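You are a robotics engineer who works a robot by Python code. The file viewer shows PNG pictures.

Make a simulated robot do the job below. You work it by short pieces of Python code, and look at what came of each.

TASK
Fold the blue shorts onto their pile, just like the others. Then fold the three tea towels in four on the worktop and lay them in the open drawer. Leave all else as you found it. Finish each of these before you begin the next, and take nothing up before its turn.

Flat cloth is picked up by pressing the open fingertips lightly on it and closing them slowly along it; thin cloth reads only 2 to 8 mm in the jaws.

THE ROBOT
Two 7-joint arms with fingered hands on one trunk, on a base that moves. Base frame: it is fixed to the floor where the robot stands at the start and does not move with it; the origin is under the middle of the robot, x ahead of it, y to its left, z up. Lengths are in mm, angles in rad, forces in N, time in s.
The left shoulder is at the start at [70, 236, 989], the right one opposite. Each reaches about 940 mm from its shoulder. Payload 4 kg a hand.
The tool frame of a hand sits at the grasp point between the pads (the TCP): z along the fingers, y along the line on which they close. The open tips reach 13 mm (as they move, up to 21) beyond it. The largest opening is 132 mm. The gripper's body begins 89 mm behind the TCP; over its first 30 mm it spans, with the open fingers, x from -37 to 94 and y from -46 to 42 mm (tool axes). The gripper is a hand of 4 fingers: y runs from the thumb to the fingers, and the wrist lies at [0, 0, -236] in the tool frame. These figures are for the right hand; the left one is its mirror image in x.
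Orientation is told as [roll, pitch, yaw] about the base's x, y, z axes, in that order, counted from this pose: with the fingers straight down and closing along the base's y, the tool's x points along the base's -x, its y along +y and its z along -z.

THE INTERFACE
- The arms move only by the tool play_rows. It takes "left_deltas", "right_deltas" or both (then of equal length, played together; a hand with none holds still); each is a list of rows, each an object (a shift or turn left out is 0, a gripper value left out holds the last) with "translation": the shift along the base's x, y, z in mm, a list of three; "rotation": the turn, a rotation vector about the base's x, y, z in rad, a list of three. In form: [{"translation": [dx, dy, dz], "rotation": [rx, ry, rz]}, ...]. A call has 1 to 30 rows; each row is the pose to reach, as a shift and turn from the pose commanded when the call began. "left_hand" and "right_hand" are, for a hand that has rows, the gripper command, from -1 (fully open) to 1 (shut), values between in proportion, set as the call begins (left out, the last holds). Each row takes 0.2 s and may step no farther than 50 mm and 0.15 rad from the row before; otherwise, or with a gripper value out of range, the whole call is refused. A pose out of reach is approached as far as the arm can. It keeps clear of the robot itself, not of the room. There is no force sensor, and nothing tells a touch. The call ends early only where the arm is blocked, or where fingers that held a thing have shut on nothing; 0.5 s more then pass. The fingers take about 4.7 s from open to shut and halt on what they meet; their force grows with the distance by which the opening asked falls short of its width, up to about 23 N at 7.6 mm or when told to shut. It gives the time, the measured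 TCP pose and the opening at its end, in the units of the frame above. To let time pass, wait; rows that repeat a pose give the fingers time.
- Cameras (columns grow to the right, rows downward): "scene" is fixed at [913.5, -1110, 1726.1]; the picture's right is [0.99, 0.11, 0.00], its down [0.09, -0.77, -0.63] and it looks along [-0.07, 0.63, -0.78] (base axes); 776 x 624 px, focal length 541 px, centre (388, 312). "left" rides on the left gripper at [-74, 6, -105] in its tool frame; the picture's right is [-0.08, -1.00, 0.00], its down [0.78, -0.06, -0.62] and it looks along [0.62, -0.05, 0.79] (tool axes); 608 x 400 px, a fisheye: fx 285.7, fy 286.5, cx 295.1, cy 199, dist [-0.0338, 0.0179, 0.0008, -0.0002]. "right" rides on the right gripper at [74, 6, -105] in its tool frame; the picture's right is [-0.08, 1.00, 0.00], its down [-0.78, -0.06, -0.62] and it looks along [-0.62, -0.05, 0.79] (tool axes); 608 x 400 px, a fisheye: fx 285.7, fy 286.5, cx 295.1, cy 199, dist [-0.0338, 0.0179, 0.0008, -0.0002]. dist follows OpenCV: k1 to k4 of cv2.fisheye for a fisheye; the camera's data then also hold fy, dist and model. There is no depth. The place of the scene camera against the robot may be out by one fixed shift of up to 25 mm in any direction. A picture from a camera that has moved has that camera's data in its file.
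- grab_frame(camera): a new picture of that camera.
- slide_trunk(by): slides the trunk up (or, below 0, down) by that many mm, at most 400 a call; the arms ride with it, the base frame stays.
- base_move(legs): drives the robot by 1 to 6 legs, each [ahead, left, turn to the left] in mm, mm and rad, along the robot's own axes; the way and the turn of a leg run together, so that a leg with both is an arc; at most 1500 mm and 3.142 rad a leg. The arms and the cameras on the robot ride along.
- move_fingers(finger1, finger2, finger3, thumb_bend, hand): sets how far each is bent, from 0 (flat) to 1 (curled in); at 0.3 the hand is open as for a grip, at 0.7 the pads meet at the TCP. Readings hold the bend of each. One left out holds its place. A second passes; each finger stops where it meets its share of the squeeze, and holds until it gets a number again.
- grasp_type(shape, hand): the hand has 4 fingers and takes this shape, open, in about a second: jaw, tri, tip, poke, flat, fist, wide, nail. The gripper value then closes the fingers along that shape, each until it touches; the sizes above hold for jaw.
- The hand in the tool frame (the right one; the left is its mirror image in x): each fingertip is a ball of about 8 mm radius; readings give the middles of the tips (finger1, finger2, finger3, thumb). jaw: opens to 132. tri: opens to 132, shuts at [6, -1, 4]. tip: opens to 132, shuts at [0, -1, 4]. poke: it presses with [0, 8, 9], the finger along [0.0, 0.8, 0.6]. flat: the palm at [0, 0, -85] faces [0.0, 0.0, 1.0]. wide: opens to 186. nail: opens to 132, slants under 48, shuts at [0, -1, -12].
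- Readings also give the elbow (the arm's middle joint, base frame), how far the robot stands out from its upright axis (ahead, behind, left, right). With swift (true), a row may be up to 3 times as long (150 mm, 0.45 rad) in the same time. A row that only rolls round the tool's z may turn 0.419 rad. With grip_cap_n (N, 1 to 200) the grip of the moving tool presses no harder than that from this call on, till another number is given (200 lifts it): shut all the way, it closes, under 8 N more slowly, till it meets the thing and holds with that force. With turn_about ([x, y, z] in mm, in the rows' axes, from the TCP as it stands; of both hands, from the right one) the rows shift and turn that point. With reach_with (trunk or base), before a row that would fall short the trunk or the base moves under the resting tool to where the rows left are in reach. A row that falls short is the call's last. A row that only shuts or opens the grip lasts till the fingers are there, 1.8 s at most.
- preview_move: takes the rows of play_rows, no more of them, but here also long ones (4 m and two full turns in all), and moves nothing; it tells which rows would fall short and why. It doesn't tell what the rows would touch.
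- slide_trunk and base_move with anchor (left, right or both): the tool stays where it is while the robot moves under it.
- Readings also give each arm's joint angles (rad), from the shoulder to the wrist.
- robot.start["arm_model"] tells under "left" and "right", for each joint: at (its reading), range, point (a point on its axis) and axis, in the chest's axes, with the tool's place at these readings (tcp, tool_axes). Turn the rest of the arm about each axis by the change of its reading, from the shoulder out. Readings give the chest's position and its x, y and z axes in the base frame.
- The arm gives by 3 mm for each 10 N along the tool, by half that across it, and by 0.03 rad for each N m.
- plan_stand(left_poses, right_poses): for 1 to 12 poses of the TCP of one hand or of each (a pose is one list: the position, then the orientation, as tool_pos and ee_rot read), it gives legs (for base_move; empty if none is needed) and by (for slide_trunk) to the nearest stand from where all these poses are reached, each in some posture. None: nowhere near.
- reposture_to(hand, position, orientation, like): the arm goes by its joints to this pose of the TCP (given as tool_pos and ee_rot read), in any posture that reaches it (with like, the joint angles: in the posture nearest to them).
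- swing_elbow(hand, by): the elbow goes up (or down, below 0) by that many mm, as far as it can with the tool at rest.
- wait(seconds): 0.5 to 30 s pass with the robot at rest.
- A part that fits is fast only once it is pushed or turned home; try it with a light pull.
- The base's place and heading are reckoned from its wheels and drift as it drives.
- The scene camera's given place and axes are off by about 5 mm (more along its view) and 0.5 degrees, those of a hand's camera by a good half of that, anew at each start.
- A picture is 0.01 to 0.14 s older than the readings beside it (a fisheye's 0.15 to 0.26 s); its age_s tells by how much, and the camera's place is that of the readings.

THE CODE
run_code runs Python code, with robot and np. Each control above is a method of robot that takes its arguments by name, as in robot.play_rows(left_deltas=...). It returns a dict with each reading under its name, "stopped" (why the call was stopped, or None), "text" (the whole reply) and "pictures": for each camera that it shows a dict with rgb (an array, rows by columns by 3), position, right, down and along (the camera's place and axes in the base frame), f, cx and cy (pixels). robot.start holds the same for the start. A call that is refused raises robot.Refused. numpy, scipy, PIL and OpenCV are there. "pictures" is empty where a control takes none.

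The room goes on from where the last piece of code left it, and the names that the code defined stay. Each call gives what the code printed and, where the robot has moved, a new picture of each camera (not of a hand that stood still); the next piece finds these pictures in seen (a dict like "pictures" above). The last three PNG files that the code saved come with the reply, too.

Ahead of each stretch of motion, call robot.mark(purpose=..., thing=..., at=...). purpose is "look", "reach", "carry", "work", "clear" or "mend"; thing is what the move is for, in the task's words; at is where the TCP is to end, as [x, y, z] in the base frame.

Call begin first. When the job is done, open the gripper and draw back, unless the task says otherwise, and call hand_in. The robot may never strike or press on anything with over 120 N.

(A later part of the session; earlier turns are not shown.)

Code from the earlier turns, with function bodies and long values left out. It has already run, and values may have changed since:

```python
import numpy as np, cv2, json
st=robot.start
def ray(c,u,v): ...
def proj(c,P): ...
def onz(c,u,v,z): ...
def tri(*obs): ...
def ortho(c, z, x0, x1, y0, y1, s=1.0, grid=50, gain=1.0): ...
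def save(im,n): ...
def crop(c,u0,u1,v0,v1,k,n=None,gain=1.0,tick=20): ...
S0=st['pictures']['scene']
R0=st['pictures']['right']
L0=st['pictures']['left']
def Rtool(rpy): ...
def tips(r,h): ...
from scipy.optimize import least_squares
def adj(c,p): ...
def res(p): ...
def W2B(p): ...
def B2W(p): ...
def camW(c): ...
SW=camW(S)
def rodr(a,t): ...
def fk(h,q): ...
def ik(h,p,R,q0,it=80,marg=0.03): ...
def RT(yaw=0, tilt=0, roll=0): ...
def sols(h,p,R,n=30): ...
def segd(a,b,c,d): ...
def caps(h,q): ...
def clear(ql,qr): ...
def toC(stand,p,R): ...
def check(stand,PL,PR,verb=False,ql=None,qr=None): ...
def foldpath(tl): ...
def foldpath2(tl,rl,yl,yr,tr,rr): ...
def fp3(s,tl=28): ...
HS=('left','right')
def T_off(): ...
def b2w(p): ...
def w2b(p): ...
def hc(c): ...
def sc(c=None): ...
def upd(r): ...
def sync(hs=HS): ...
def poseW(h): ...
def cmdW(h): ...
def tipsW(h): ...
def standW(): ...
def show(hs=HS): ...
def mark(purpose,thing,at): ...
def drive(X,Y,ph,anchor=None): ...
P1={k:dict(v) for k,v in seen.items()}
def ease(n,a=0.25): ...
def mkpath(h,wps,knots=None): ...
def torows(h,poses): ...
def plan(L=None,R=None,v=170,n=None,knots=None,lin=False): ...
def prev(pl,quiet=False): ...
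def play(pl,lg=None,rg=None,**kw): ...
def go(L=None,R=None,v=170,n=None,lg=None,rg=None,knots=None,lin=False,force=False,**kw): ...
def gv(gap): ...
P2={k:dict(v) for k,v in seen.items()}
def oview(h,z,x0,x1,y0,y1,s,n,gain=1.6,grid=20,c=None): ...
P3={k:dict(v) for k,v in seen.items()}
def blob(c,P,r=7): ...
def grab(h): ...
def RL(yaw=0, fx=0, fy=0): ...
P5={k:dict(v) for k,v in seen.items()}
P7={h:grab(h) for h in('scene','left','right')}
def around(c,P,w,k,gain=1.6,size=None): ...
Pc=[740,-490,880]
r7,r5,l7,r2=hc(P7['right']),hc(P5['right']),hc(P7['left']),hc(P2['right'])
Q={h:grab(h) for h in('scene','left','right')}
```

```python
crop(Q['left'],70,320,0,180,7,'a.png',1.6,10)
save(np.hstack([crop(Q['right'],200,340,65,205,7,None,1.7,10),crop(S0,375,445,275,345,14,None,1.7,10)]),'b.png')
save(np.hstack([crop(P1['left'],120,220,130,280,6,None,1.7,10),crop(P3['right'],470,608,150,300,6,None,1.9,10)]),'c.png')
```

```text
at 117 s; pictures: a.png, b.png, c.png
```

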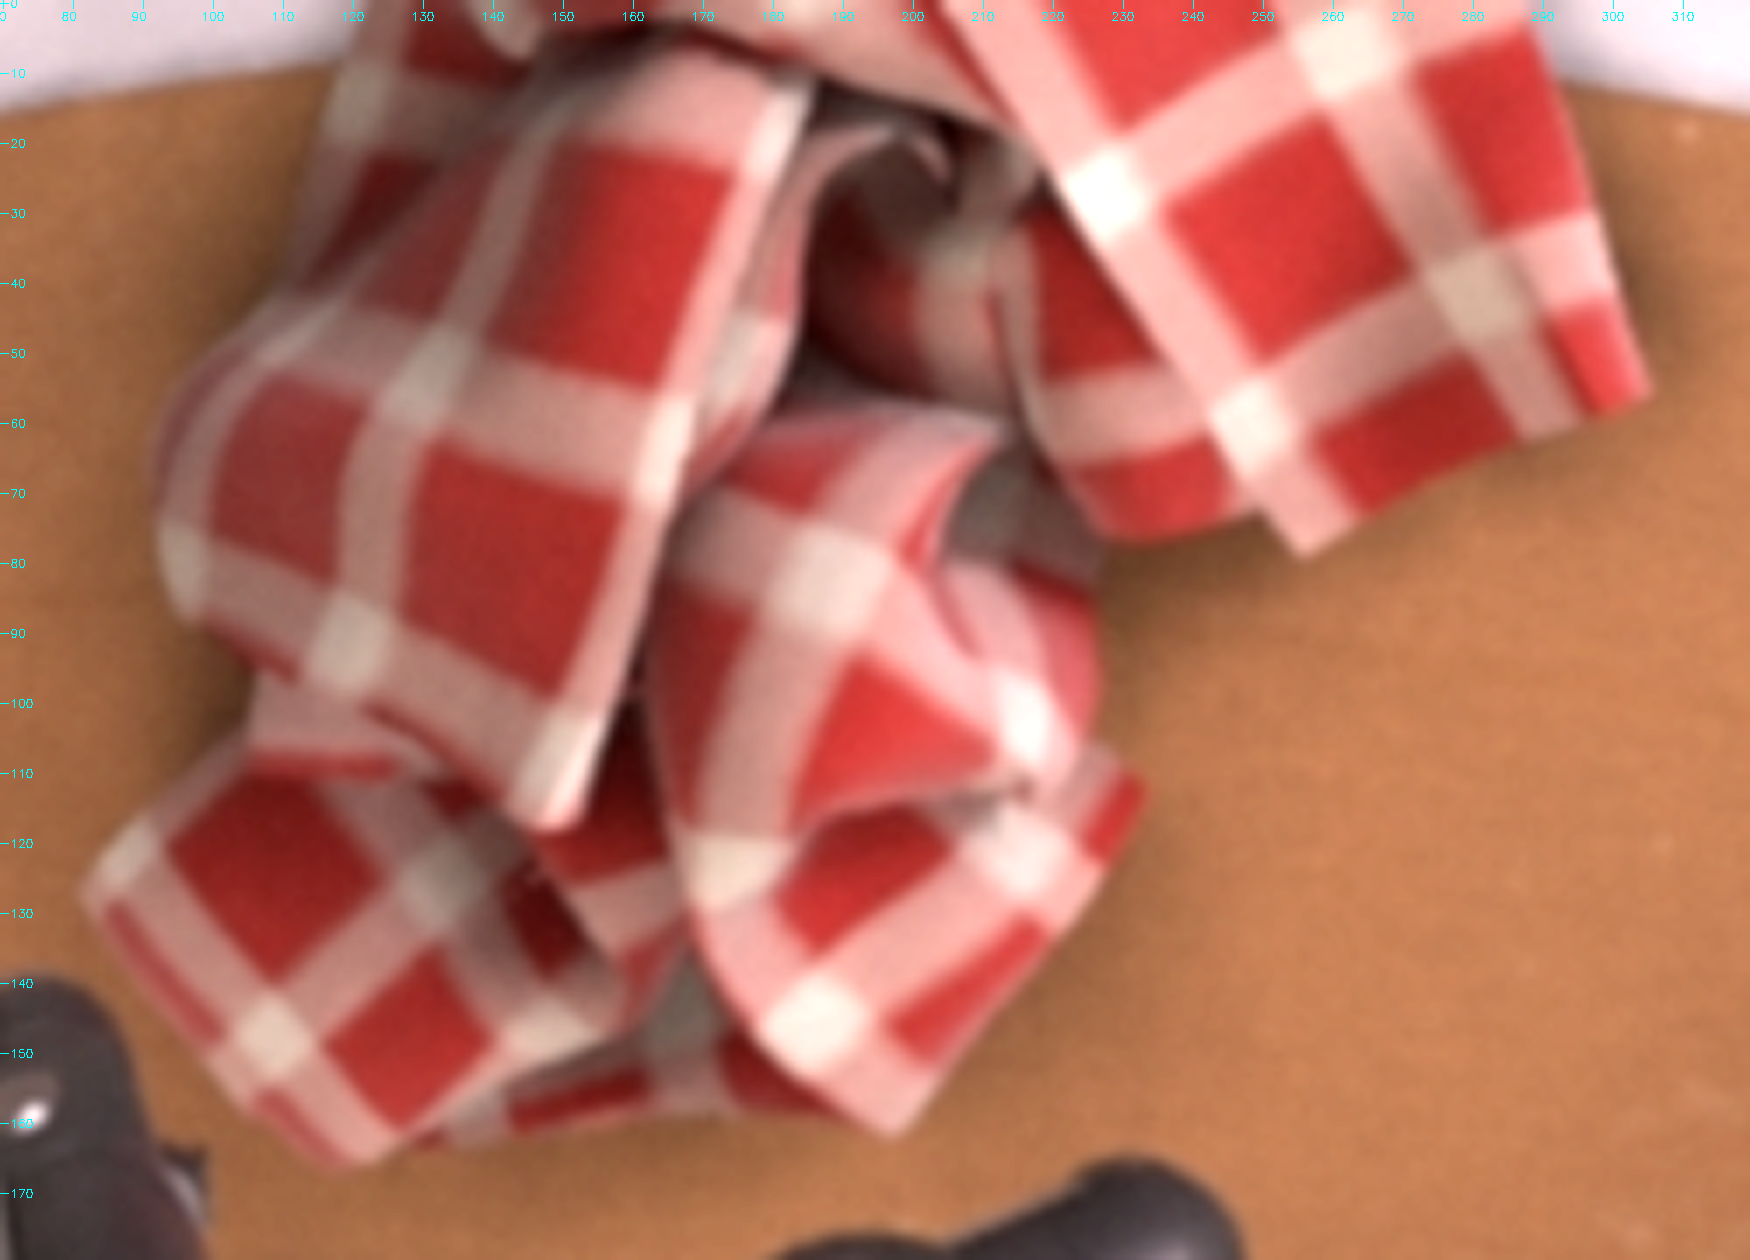

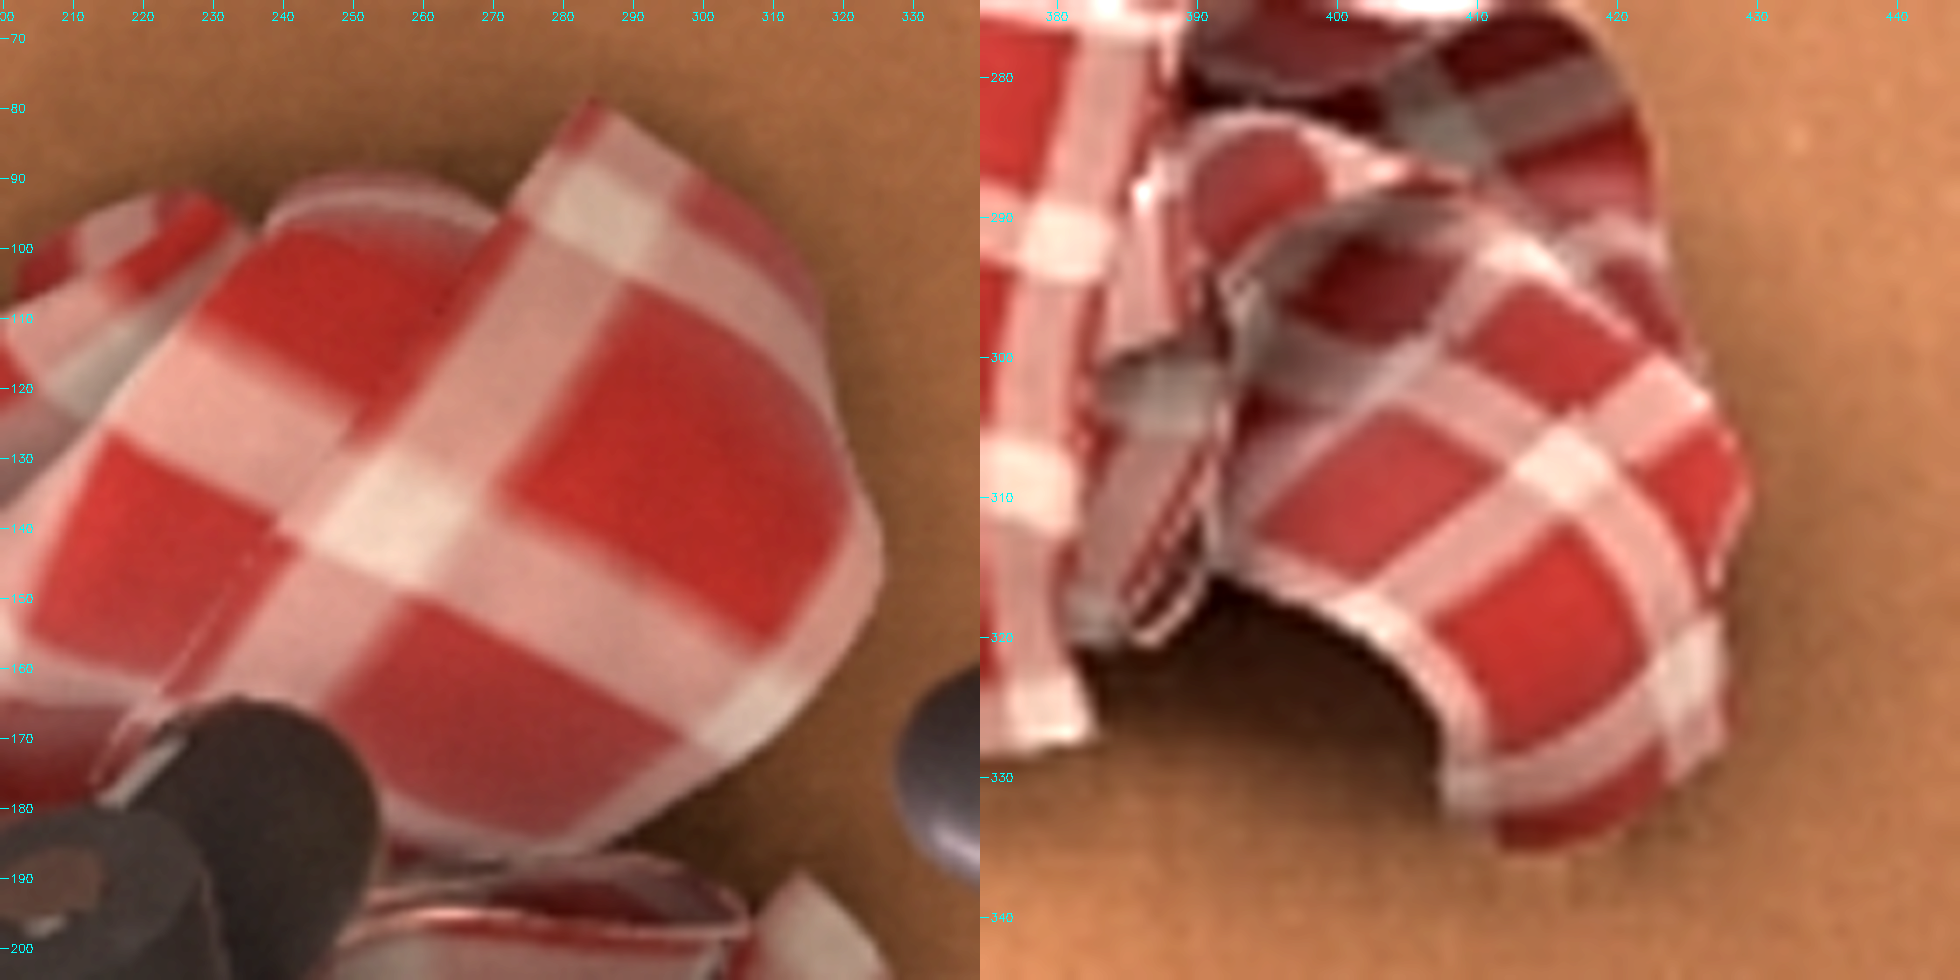

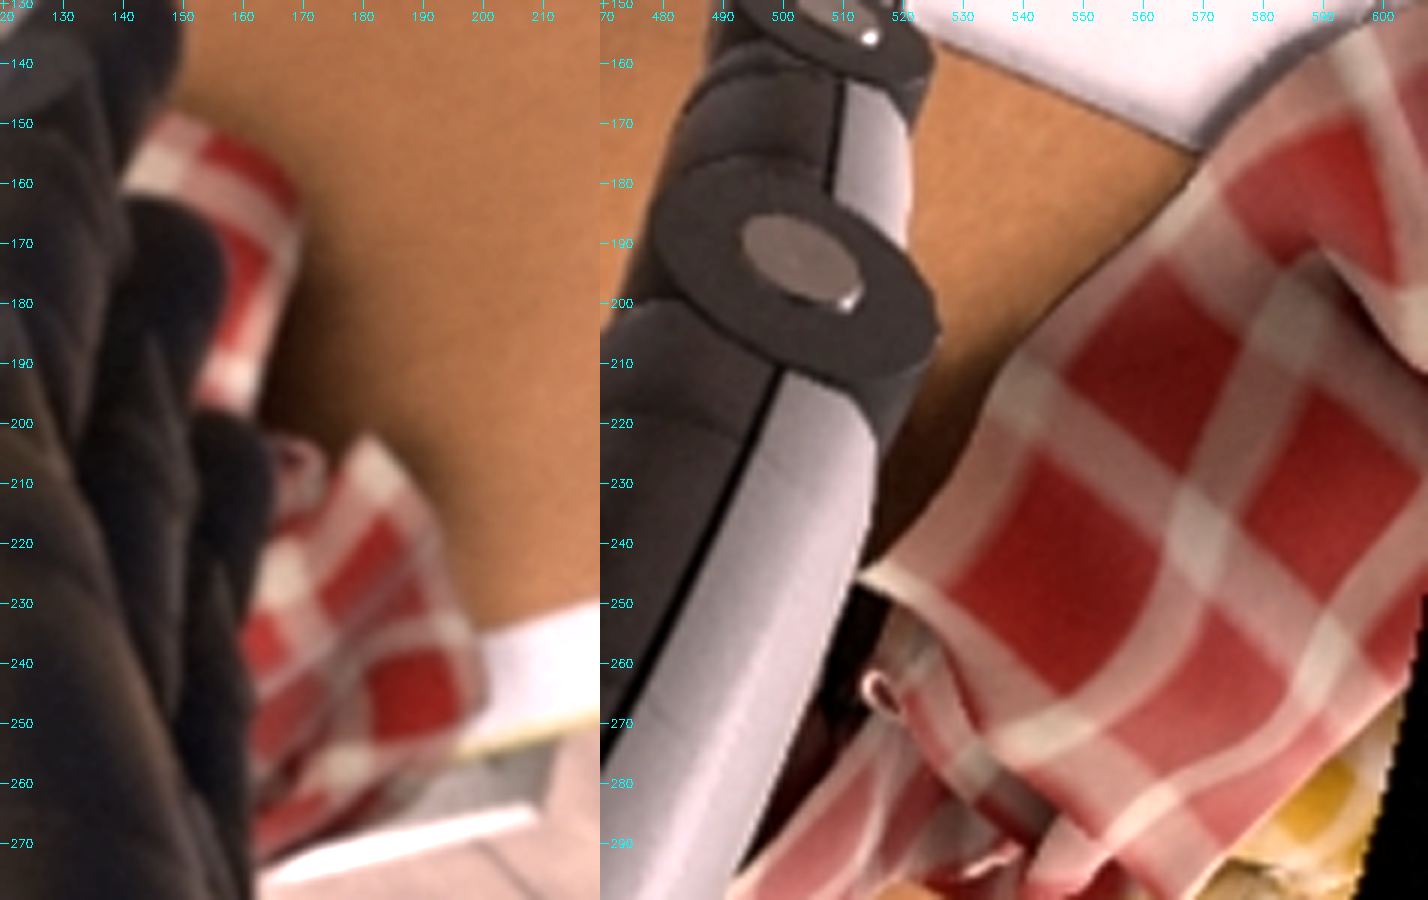

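```python
lq=hc(Q['left'])
save(np.hstack([crop(P7['left'],0,110,45,155,8,None,1.6,10),crop(Q['left'],210,320,0,110,8,None,1.6,10)]),'a.png')
save(np.hstack([crop(S0,325,385,240,300,14,None,1.6,10),crop(R0,240,310,240,300,14,None,1.6,10)]),'b.png')
```

```text
at 117 s; pictures: a.png, b.png
```

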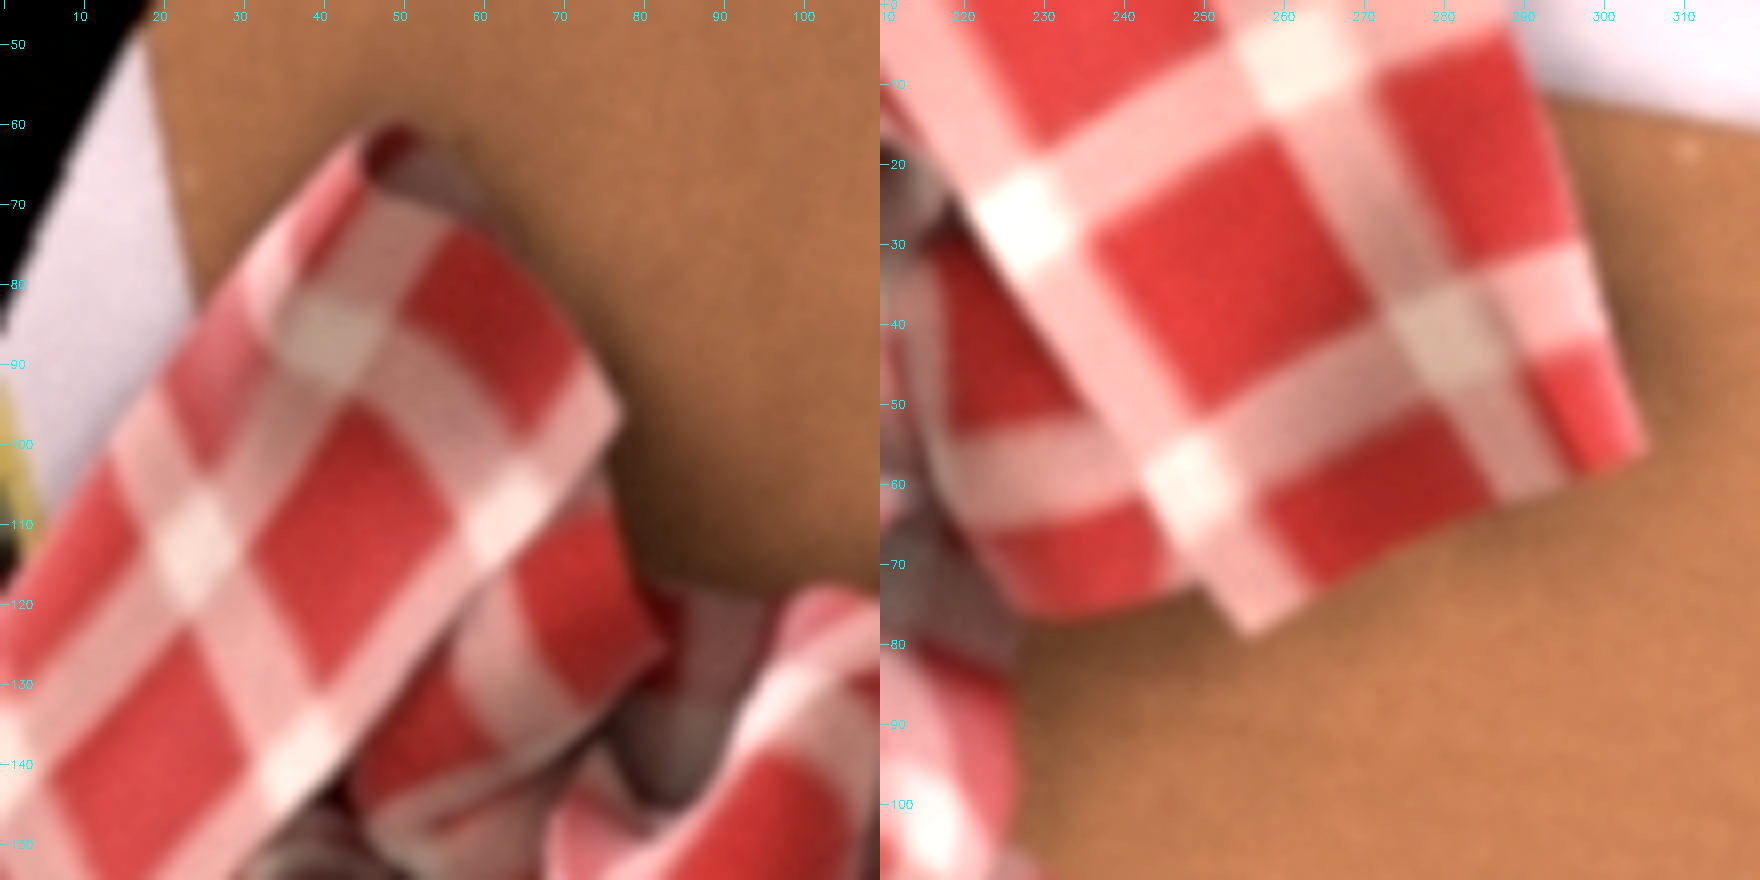

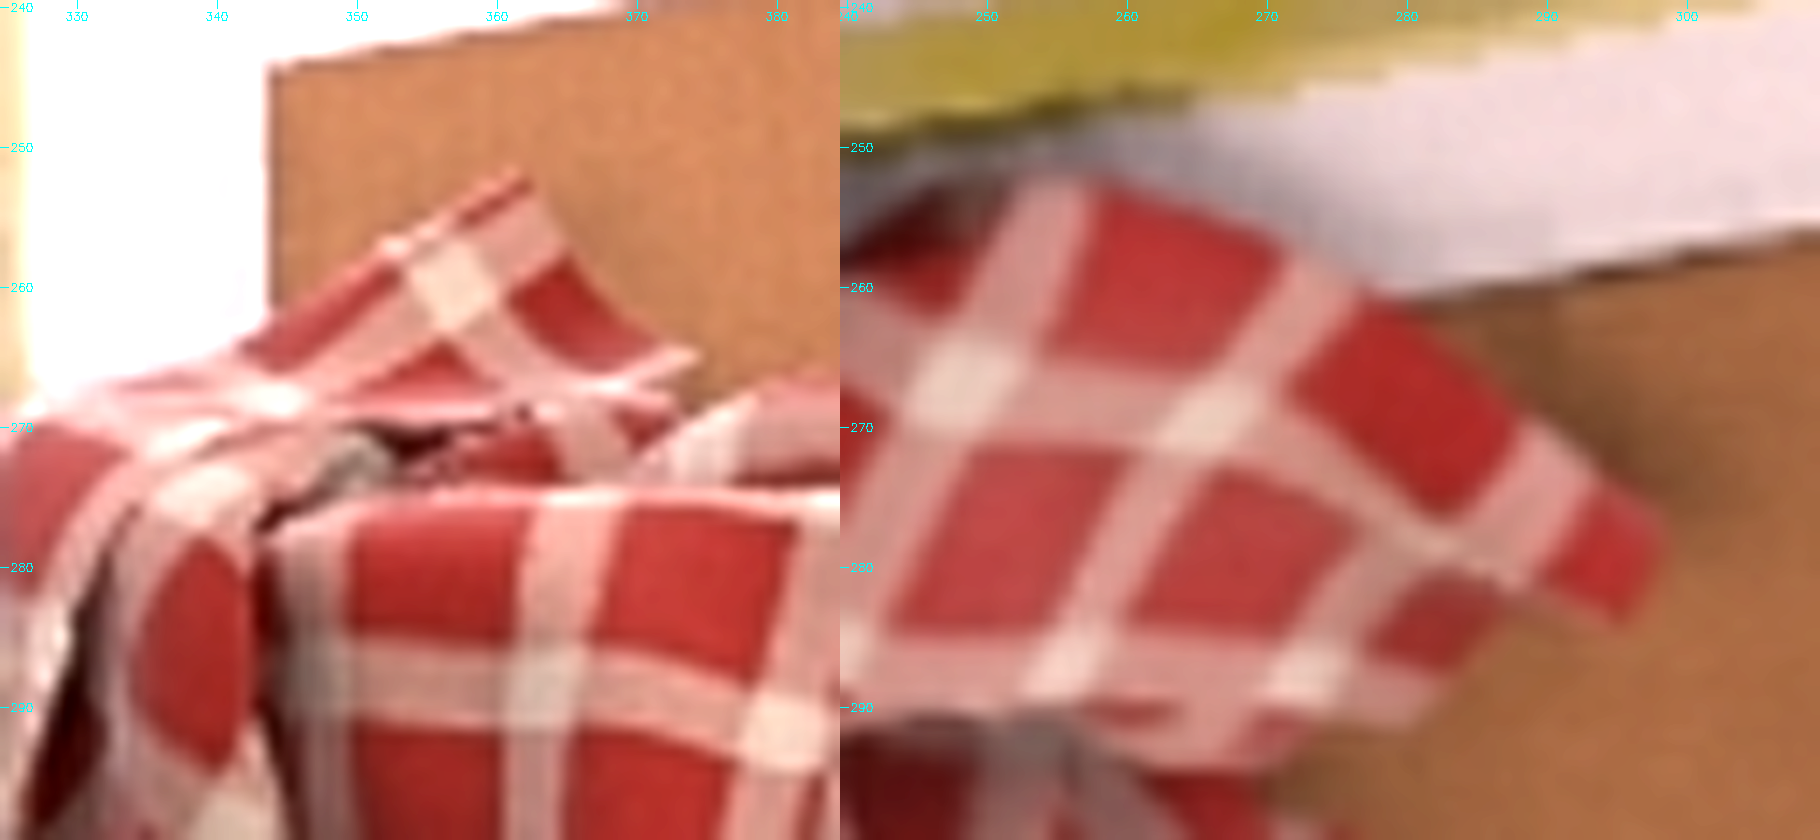

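```python
print('D',tri((lq,256,79),(l7,77.5,96)),tri((lq,256,79),(SW,374,265)))
print('c00',tri((lq,249,60),(l7,63,109)))
print('c10',tri((lq,228,27),(l7,38,140)))
print('c01',tri((lq,281,42),(l7,40,87)))
print('c11',tri((lq,262,7),(l7,24,113)))
print('loop',tri((lq,305,57),(l7,45,63)))
print('lower tip',tri((lq,227,76),(l7,82,126)))
```

```text
D (array([ 738.9, -403.3,  875.1]), [0.1, 0.1]) (array([ 735.8, -403.7,  876.5]), [2.7, 2.7])
c00 (array([ 721.5, -411.4,  877. ]), [0.1, 0.1])
c10 (array([ 691.9, -430.3,  890.2]), [0.2, 0.2])
c01 (array([ 701.7, -386.1,  877.3]), [0.1, 0.1])
c11 (array([ 672.6, -406.4,  874.7]), [0.2, 0.2])
loop (array([ 712.2, -365.1,  877.2]), [1.3, 1.3])
lower tip (array([ 738.1, -430. ,  878.3]), [0.7, 0.7])
at 117 s; pictures: none, as the robot has not moved
```

```python
def unit(v): v=np.array(v,float);return v/np.linalg.norm(v)
def Rzy(z,y):
    z=unit(z);y=np.array(y,float);y=unit(y-z*(y@z));return np.c_[np.cross(y,z),y,z]
ZZ=np.array([0,0,1.])
def Rscoop(nin,tau,thumb_out=True):
    nin=unit(nin);t=np.radians(tau);z=np.sin(t)*nin-np.cos(t)*ZZ;y=np.cos(t)*nin+np.sin(t)*ZZ
    return Rzy(z,y if thumb_out else -y)
RD=Rscoop([-0.81,-0.58,0],33);pD=np.array([722,-398,879.])-4*RD[:,2]
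mark('reach','red tea towel',pD)
pl=plan([(pD-45*RD[:,2]+[0,0,8],RD)],[([800,-700,1000],RL(140,0,15)),([790,-830,1040],RL(90,0,60))],v=190)
prev(pl);prev(plan([(pD,RD)]))
```

```text
n 18 every row is in reach
n 14 every row is in reach
at 117 s; pictures: scene
```

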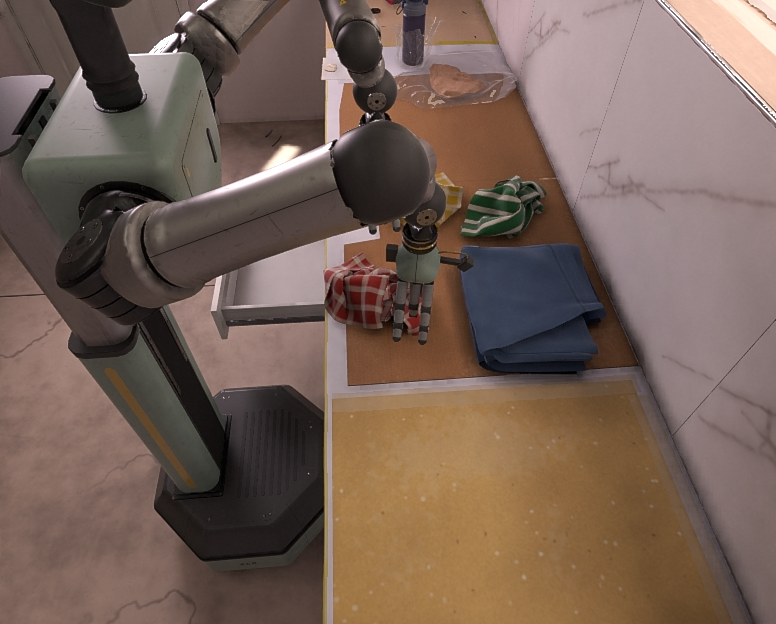

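```python
r=play(pl,lg=gv(27),rg=gv(50));show()
Q2={h:grab(h) for h in('scene','left','right')}
def annot(c,pts,u0,u1,v0,v1,k,gain=1.6):
    im=crop(c,u0,u1,v0,v1,k,None,gain,10 if k>=5 else 20)
    for P in pts:
        u,v=proj(c,np.array(P,float));cv2.circle(im,(int((u-u0+.5)*k),int((v-v0+.5)*k)),5,(0,255,0),2)
    return im
save(annot(hc(Q2['left']),[[739,-403,875],[721.5,-411.4,877],[701.7,-386,877],[712,-365,877]],170,430,40,260,6),'a.png')
```

```text
left W [ 743.1 -381.6  928.6] cmd [ 743.7 -382.5  928.1] z [-0.44 -0.32 -0.84] y [-0.68 -0.49  0.54] gap 28.1 q [ 1.88  0.67 -2.2   1.85 -0.98  0.69  0.21]
right W [ 789.9 -829.3 1040. ] cmd [ 790. -830. 1040.] z [-0.    0.87 -0.5 ] y [-1. -0.  0.] gap 49.4 q [ 1.96  1.47 -2.1   1.82 -0.89  0.96 -0.95]
stand [ 335.5 -534.     0.8 1258.2] t 121.9
at 122 s; pictures: scene, right, left, a.png
```

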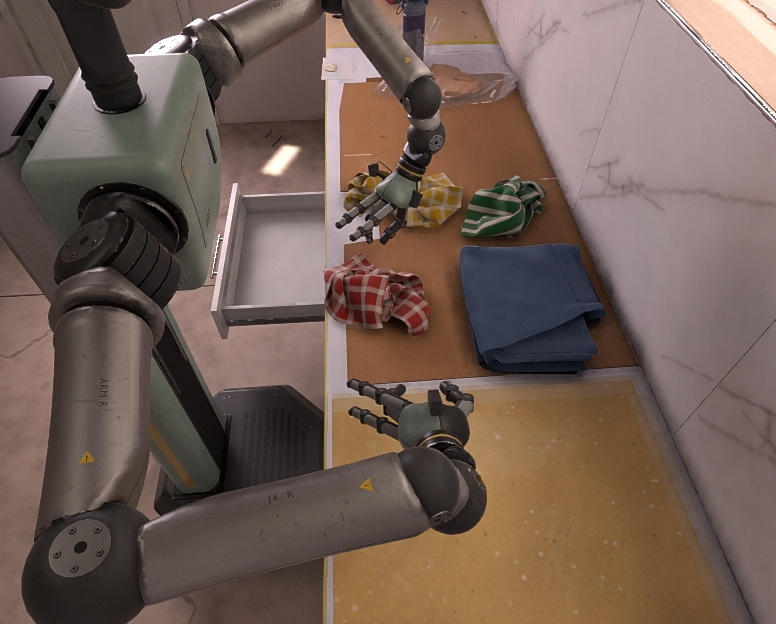

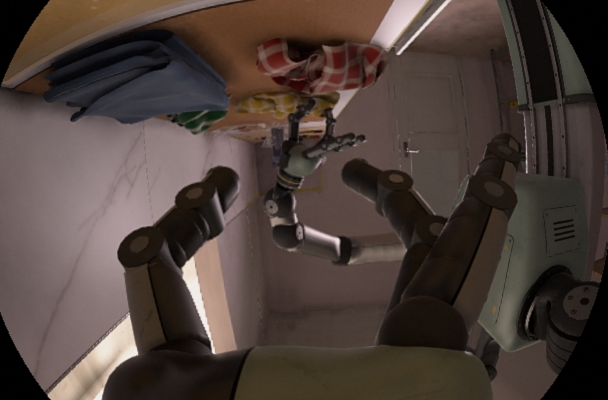

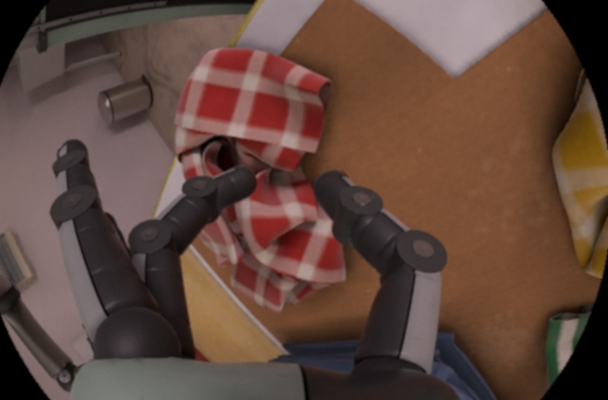

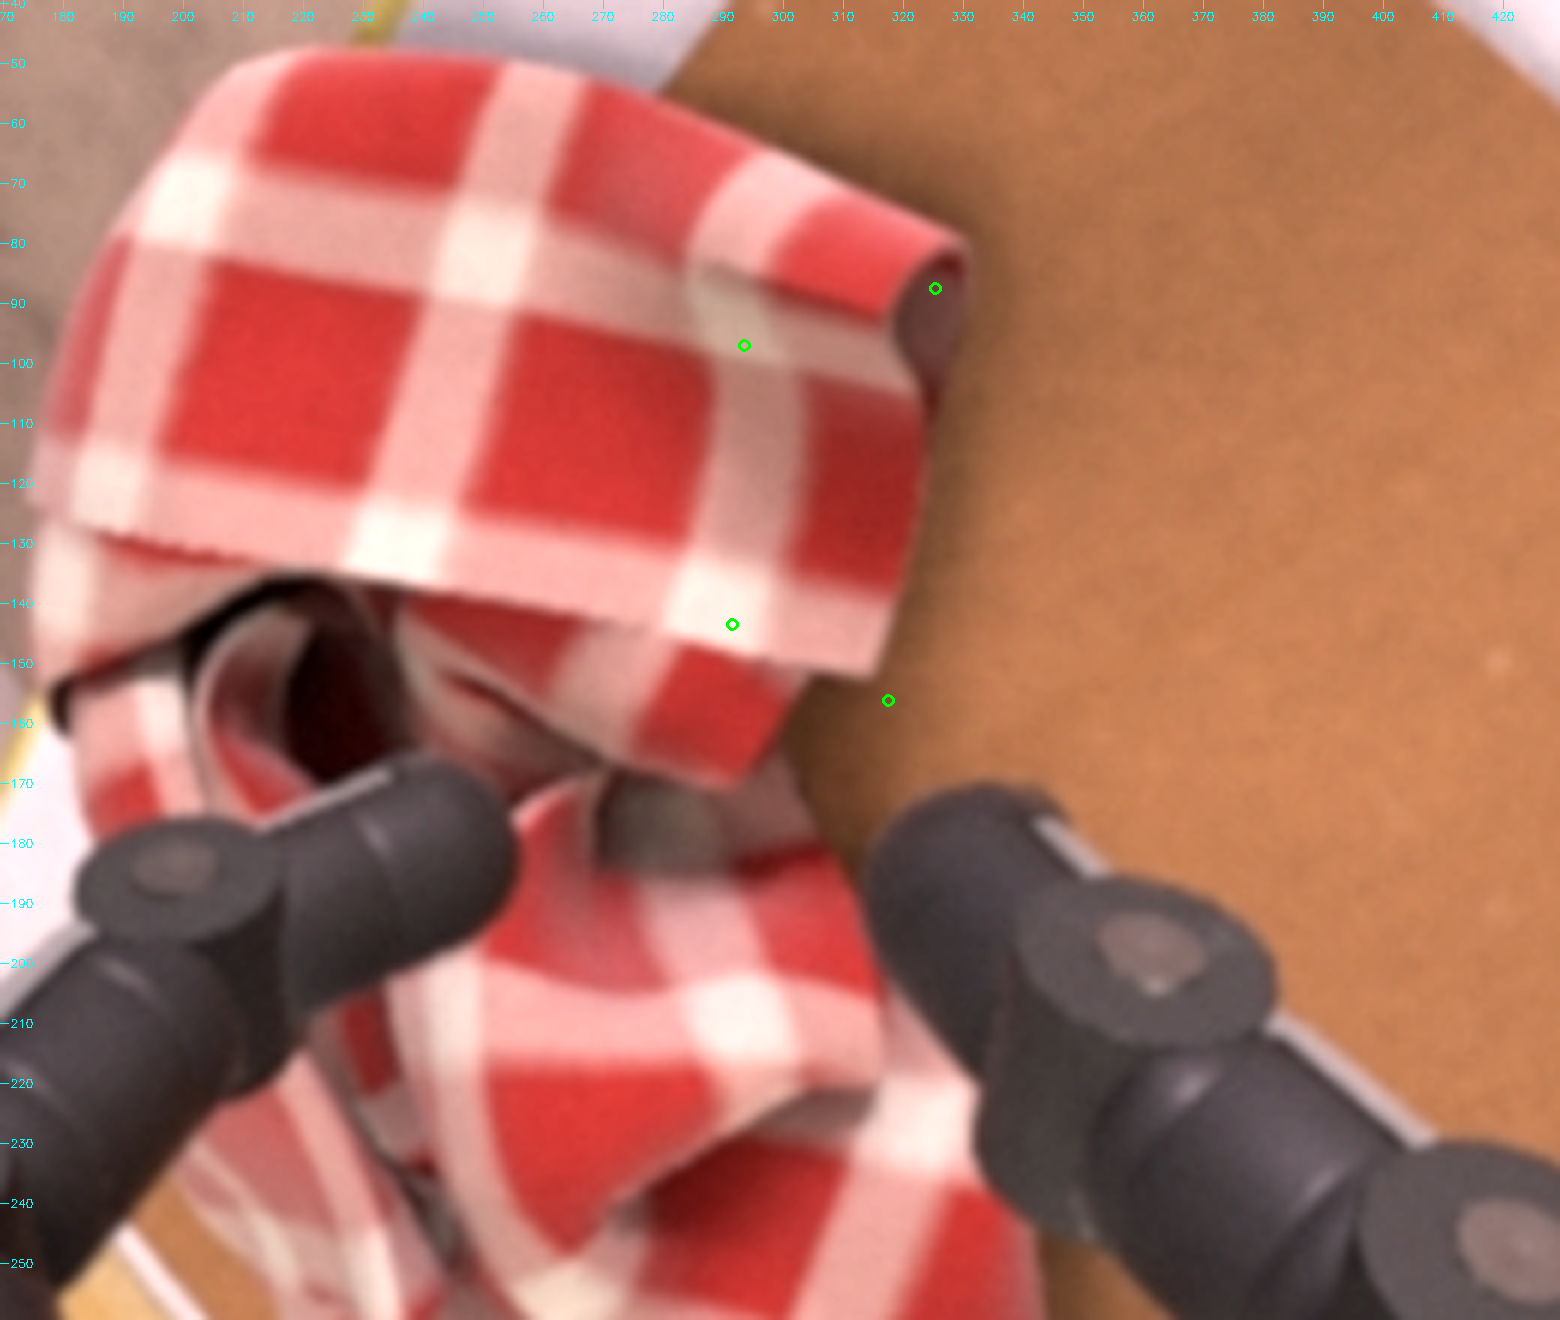

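```python
l2=hc(Q2['left'])
D,_=tri((lq,256,79),(l7,77.5,96),(l2,315.5,152.5));print(D,_)
D=onz(l2,315.5,152.5,876);e3=unit(onz(l2,280,146,878)-D);e4=unit(onz(l2,321,128,876)-D);print(D,e3,e4)
pin=D+7.5*e3+7*e4+[0,0,2.5];pD=pin-RD@np.array([0,-1,4.]);print(pin,pD)
r=go([(pD-14*RD[:,2]+[2,1.5,0],RD),(pD,RD)],v=60);show(['left']);print(tipsW('left').round(1))
c1=grab('left')
r=go([pD],n=5,lg=1);show(['left'])
r=go([pD+[8,6,30]],v=60)
c2=grab('left')
save(np.hstack([crop(c1,200,380,90,260,5,None,1.6,10),crop(c2,200,380,90,260,5,None,1.6,10)]),'a.png')
```

```text
[ 737.8 -403.3  874.2] [1.2, 0.5, 1.7]
[ 736.30266485 -401.58395343  876.        ] [-0.7220655  -0.68770323  0.07540348] [-0.50873367  0.86092395  0.        ]
[ 727.32603796 -400.71525998  879.06552608] [ 728.41543821 -399.9351956   882.96484739]
left W [ 728.6 -398.5  883.6] cmd [ 728.4 -399.9  883. ] z [-0.44 -0.32 -0.84] y [-0.68 -0.49  0.54] gap 28.1 q [ 1.78  0.64 -2.19  1.85 -0.92  0.59  0.24]
stand [ 335.5 -534.     0.8 1258.2] t 123.9
[[ 649.4 -426.6  949.7]
 [ 711.9 -409.8  891.3]
 [ 678.  -462.8  947.6]
 [ 743.3 -388.2  868.7]]
left W [ 728.6 -398.4  883.6] cmd [ 728.4 -399.9  883. ] z [-0.44 -0.32 -0.84] y [-0.68 -0.49  0.54] gap 0.0 q [ 1.78  0.64 -2.19  1.85 -0.92  0.59  0.24]
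stand [ 335.5 -534.     0.8 1258.2] t 126.6
at 129 s; pictures: scene, left, a.png
```

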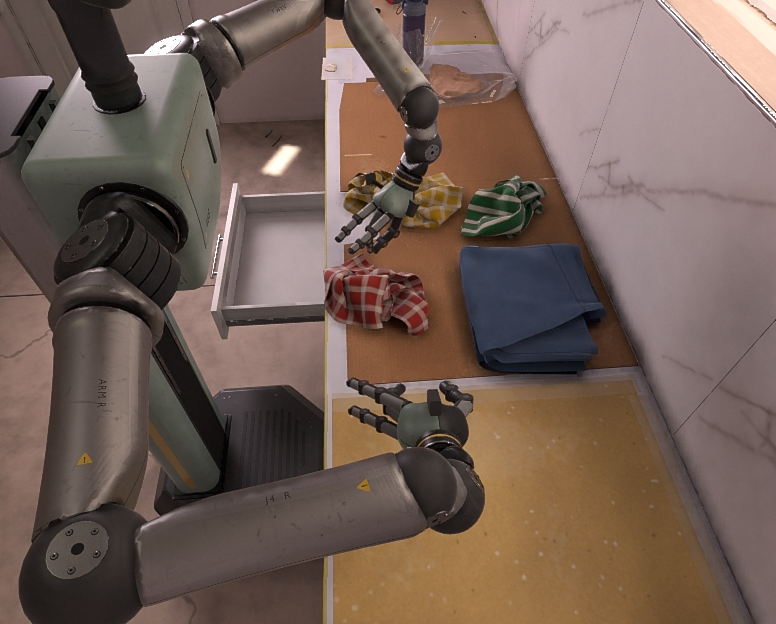

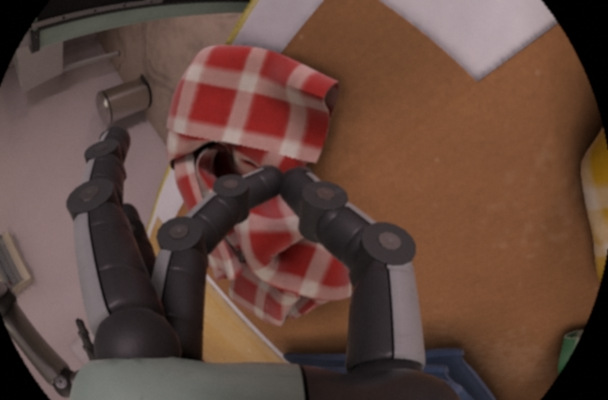

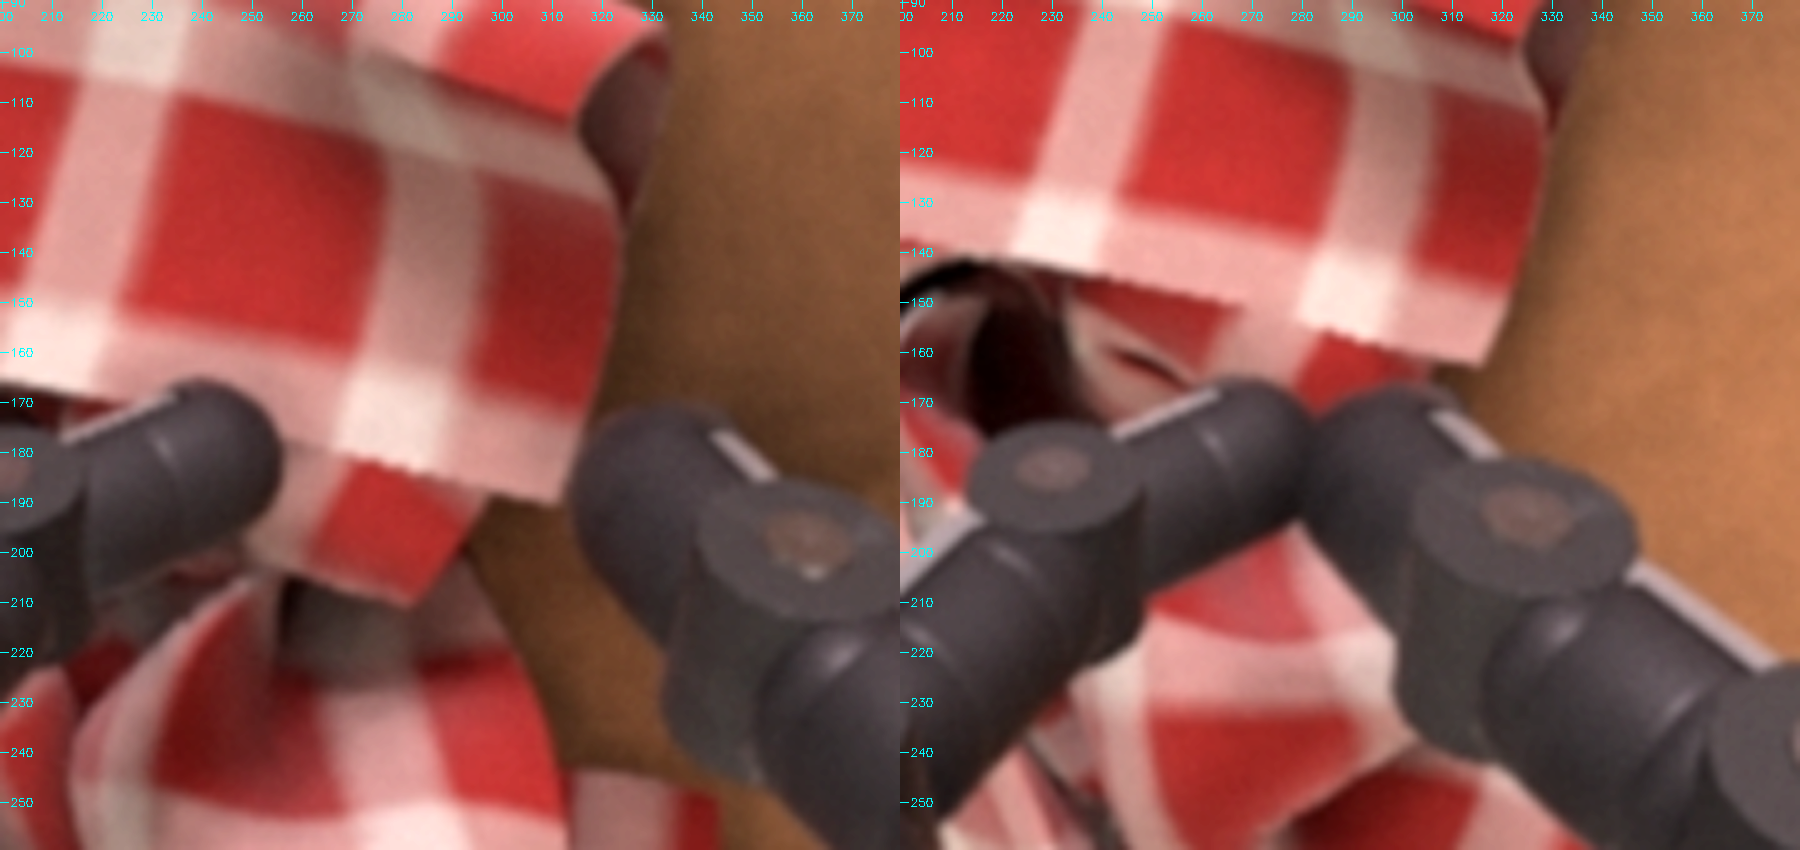

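```python
a1,a2=hc(c1),hc(c2)
print(tri((l2,315.5,152.5),(a1,311.5,190)),tri((a1,311.5,190),(a2,316,162.5)),tri((lq,256,79),(a1,311.5,190)),tri((l7,77.5,96),(a1,311.5,190)))
print('cross',tri((l2,290,141),(a1,279,173)),tri((lq,249,60),(a1,279,173)))
print('thumb told',proj(a1,np.array([743.3,-388.2,868.7])),'finger',proj(a1,np.array([711.9,-409.8,891.3])),'cam',a1['position'])
```

```text
(array([ 736.3, -406. ,  869.9]), [0.3, 0.3]) (array([ 735.5, -413.4,  863.5]), [2.0, 2.0]) (array([ 737.7, -403.1,  873.4]), [1.6, 1.6]) (array([ 736.5, -404.3,  871.1]), [0.2, 0.2])
cross (array([ 718.4, -418.2,  868.1]), [0.4, 0.4]) (array([ 720.5, -411.1,  875.4]), [1.3, 1.3])
thumb told [343.60181418 183.95164474] finger [249.89714224 174.52007068] cam [ 728.37607817 -306.77960405  976.        ]
at 129 s; pictures: none, as the robot has not moved
```

```python
def camtool(h):
    c=dict(st['pictures'][h]);Rt=Rtool(st[h+'_ee_rot']);p=np.array(st[h+'_tool_pos'])
    c['position']=(c['position']-p)@Rt
    for k in('right','down','along'): c[k]=c[k]@Rt
    return c
obs={'left':[((-22.7,73.7,5.5),(136,136)),((0,-75.9,4.4),(428,195)),((0,21,5),(238,183)),((0,-23,4),(331,187)),((0,8,5),(264,183)),((0,-9.5,4),(298,185))],
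     'right':[((22.5,74.1,5.5),(439,128.4)),((0,73.7,5.3),(431,170)),((0.7,-74.9,4.2),(153,190)),((0,25.8,5),(344,175)),((0,-27.5,4),(235,182)),((0,8,5),(308,177)),((0,-9.5,4),(273,180))]}
DCAM={}
for h in HS:
    ct=camtool(h)
    def rs(d):
        c=dict(ct);c['position']=ct['position']+d
        return np.concatenate([proj(c,np.array(P,float))-uv for P,uv in obs[h]])
    o2=least_squares(rs,np.zeros(3));DCAM[h]=o2.x;print(h,o2.x.round(1),rs(o2.x).round(1))
    DCAM[h+'_cam']=np.array([o2.x@ct[k] for k in('right','down','along')])
def hc(c,h=None):
    R,t=T_off();c=dict(c)
    if h is None: h=c.get('hand')
    if h: c['position']=c['position']+sum(d*np.array(c[k]) for d,k in zip(DCAM[h+'_cam'],('right','down','along')))
    c['position']=b2w(c['position'])
    for k in('right','down','along'): c[k]=R@np.array(c[k])
    return c
def G(h):
    c=grab(h);return sc(c) if h=='scene' else hc(c,h)
def GA(): return {h:G(h) for h in('scene','left','right')}
def oview(c,z,x0,x1,y0,y1,s,n=None,gain=1.6,grid=50):
    im=ortho(c,z,x0,x1,y0,y1,s,grid=grid,gain=gain)
    for hh in HS:
        for i,t in enumerate(tipsW(hh)):
            if i in(1,3): cv2.circle(im,(int((y1-t[1])*s),int((x1-t[0])*s)),int(8*s),(0,255,0),1)
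    if n: save(im,n)
    return im
lq,l7,l2,a1=[hc(c,'left') for c in(Q['left'],P7['left'],Q2['left'],c1)]
print(tri((l2,315.5,152.5),(a1,311.5,190)),tri((lq,256,79),(a1,311.5,190)),tri((l7,77.5,96),(a1,311.5,190)),tri((lq,256,79),(l7,77.5,96)))
```

```text
left [-4.3 -6.9 -0.9] [-2.4  0.8 -2.1 -0.5  0.4 -2.  -1.5  0.9  1.1 -0.4  3.6  1. ]
right [ 3.5  2.6 -5.1] [ 1.   2.2  1.  -0.2  1.  -1.7 -0.6 -0.7  0.6  0.6 -0.9 -0.5 -1.7  0. ]
(array([ 738.9, -398.8,  866.8]), [0.3, 0.3]) (array([ 737.8, -398. ,  866.7]), [1.3, 1.3]) (array([ 738.9, -401.6,  864.4]), [0.7, 0.7]) (array([ 737.7, -400.1,  863.8]), [2.1, 2.1])
at 129 s; pictures: none, as the robot has not moved
```

```python
save(np.hstack([crop(Q['left'],330,390,80,140,8,None,1.4,10),crop(Q2['left'],425,485,45,105,8,None,1.4,10),crop(c1,470,530,70,130,8,None,1.4,10)]),'a.png')
save(np.hstack([crop(c1,200,380,130,250,5,None,1.6,10),crop(L0,380,480,150,270,5,None,1.6,10),crop(L0,90,190,90,210,5,None,1.6,10)]),'b.png')
```

```text
at 129 s; pictures: a.png, b.png
```

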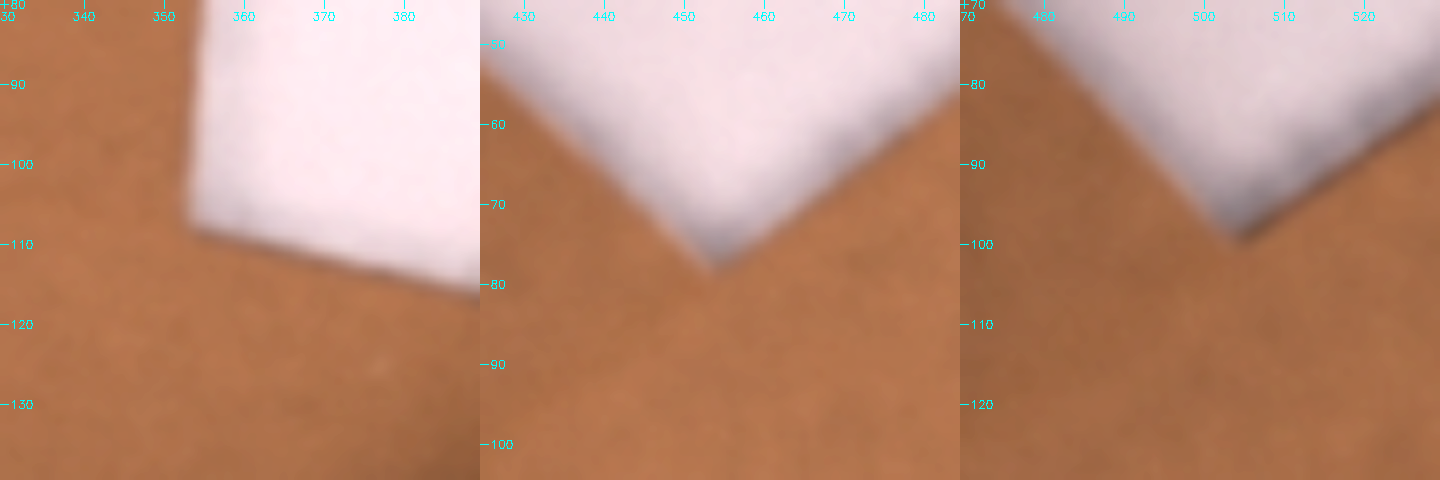

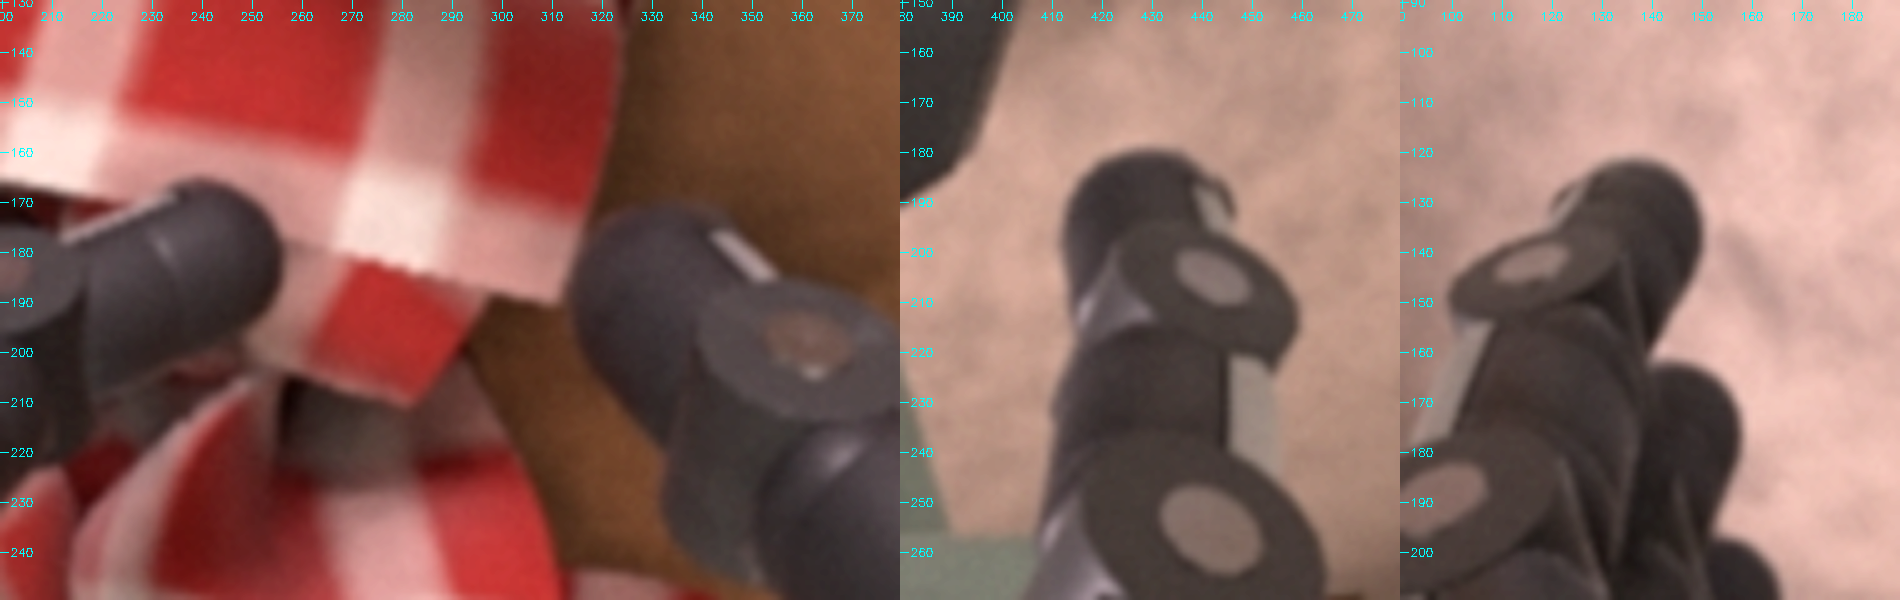

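```python
obs['left']=[((-22.7,73.7,5.5),(135.5,136)),((0,74,5.5),(143.5,177)),((0,-75.9,4.4),(429.5,197)),((0,21,5),(239.5,182.5)),((0,-23.2,4),(333,189.5)),((0,8,5),(265,182.5)),((0,-9,4),(300,186.5))]
ct=camtool('left');h='left'
o2=least_squares(rs,np.zeros(3));print(o2.x.round(1),rs(o2.x).round(1))
DCAM['left_cam']=np.array([o2.x@ct[k] for k in('right','down','along')]);print(DCAM['left_cam'])
for hh in(None,'left'):
    lq,l7,l2,a1=[hc(c,hh) for c in(Q['left'],P7['left'],Q2['left'],c1)]
    print(hh,'paper',tri((lq,353,108),(l2,453.5,78.5)),tri((lq,353,108),(a1,504,100)),tri((l2,453.5,78.5),(a1,504,100)))
    print('  D',tri((l2,315.5,152.5),(a1,311.5,190)),tri((lq,256,79),(a1,311.5,190)),tri((l7,77.5,96),(a1,311.5,190)))
print(onz(SW,379.3,238.2,853))
```

```text
[-4.1 -6.1  0. ] [-1.4  1.4 -1.  -0.5 -1.6 -1.5  0.3 -0.5 -1.1 -0.6  1.7  1.   2.4  0.5]
[ 6.40443265 -2.91046722 -2.21929787]
None paper (array([ 753.5, -307.8,  865.8]), [1.5, 1.5]) (array([ 753.7, -307.7,  864.3]), [1.6, 1.6]) (array([ 752.4, -307.2,  863.5]), [0.0, 0.0])
  D (array([ 736.3, -406. ,  869.9]), [0.3, 0.3]) (array([ 737.7, -403.1,  873.4]), [1.6, 1.6]) (array([ 736.5, -404.3,  871.1]), [0.2, 0.2])
left paper (array([ 753.7, -300.8,  856.6]), [0.8, 0.8]) (array([ 754.1, -300.5,  856. ]), [0.9, 0.9]) (array([ 754.1, -300.8,  860.1]), [0.0, 0.0])
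  D (array([ 738. , -399.7,  866.5]), [0.3, 0.3]) (array([ 737.3, -398.6,  866.9]), [0.9, 0.9]) (array([ 738.3, -401.9,  864. ]), [0.2, 0.2])
[ 751.26786432 -295.23879958  853.        ]
at 129 s; pictures: none, as the robot has not moved
```

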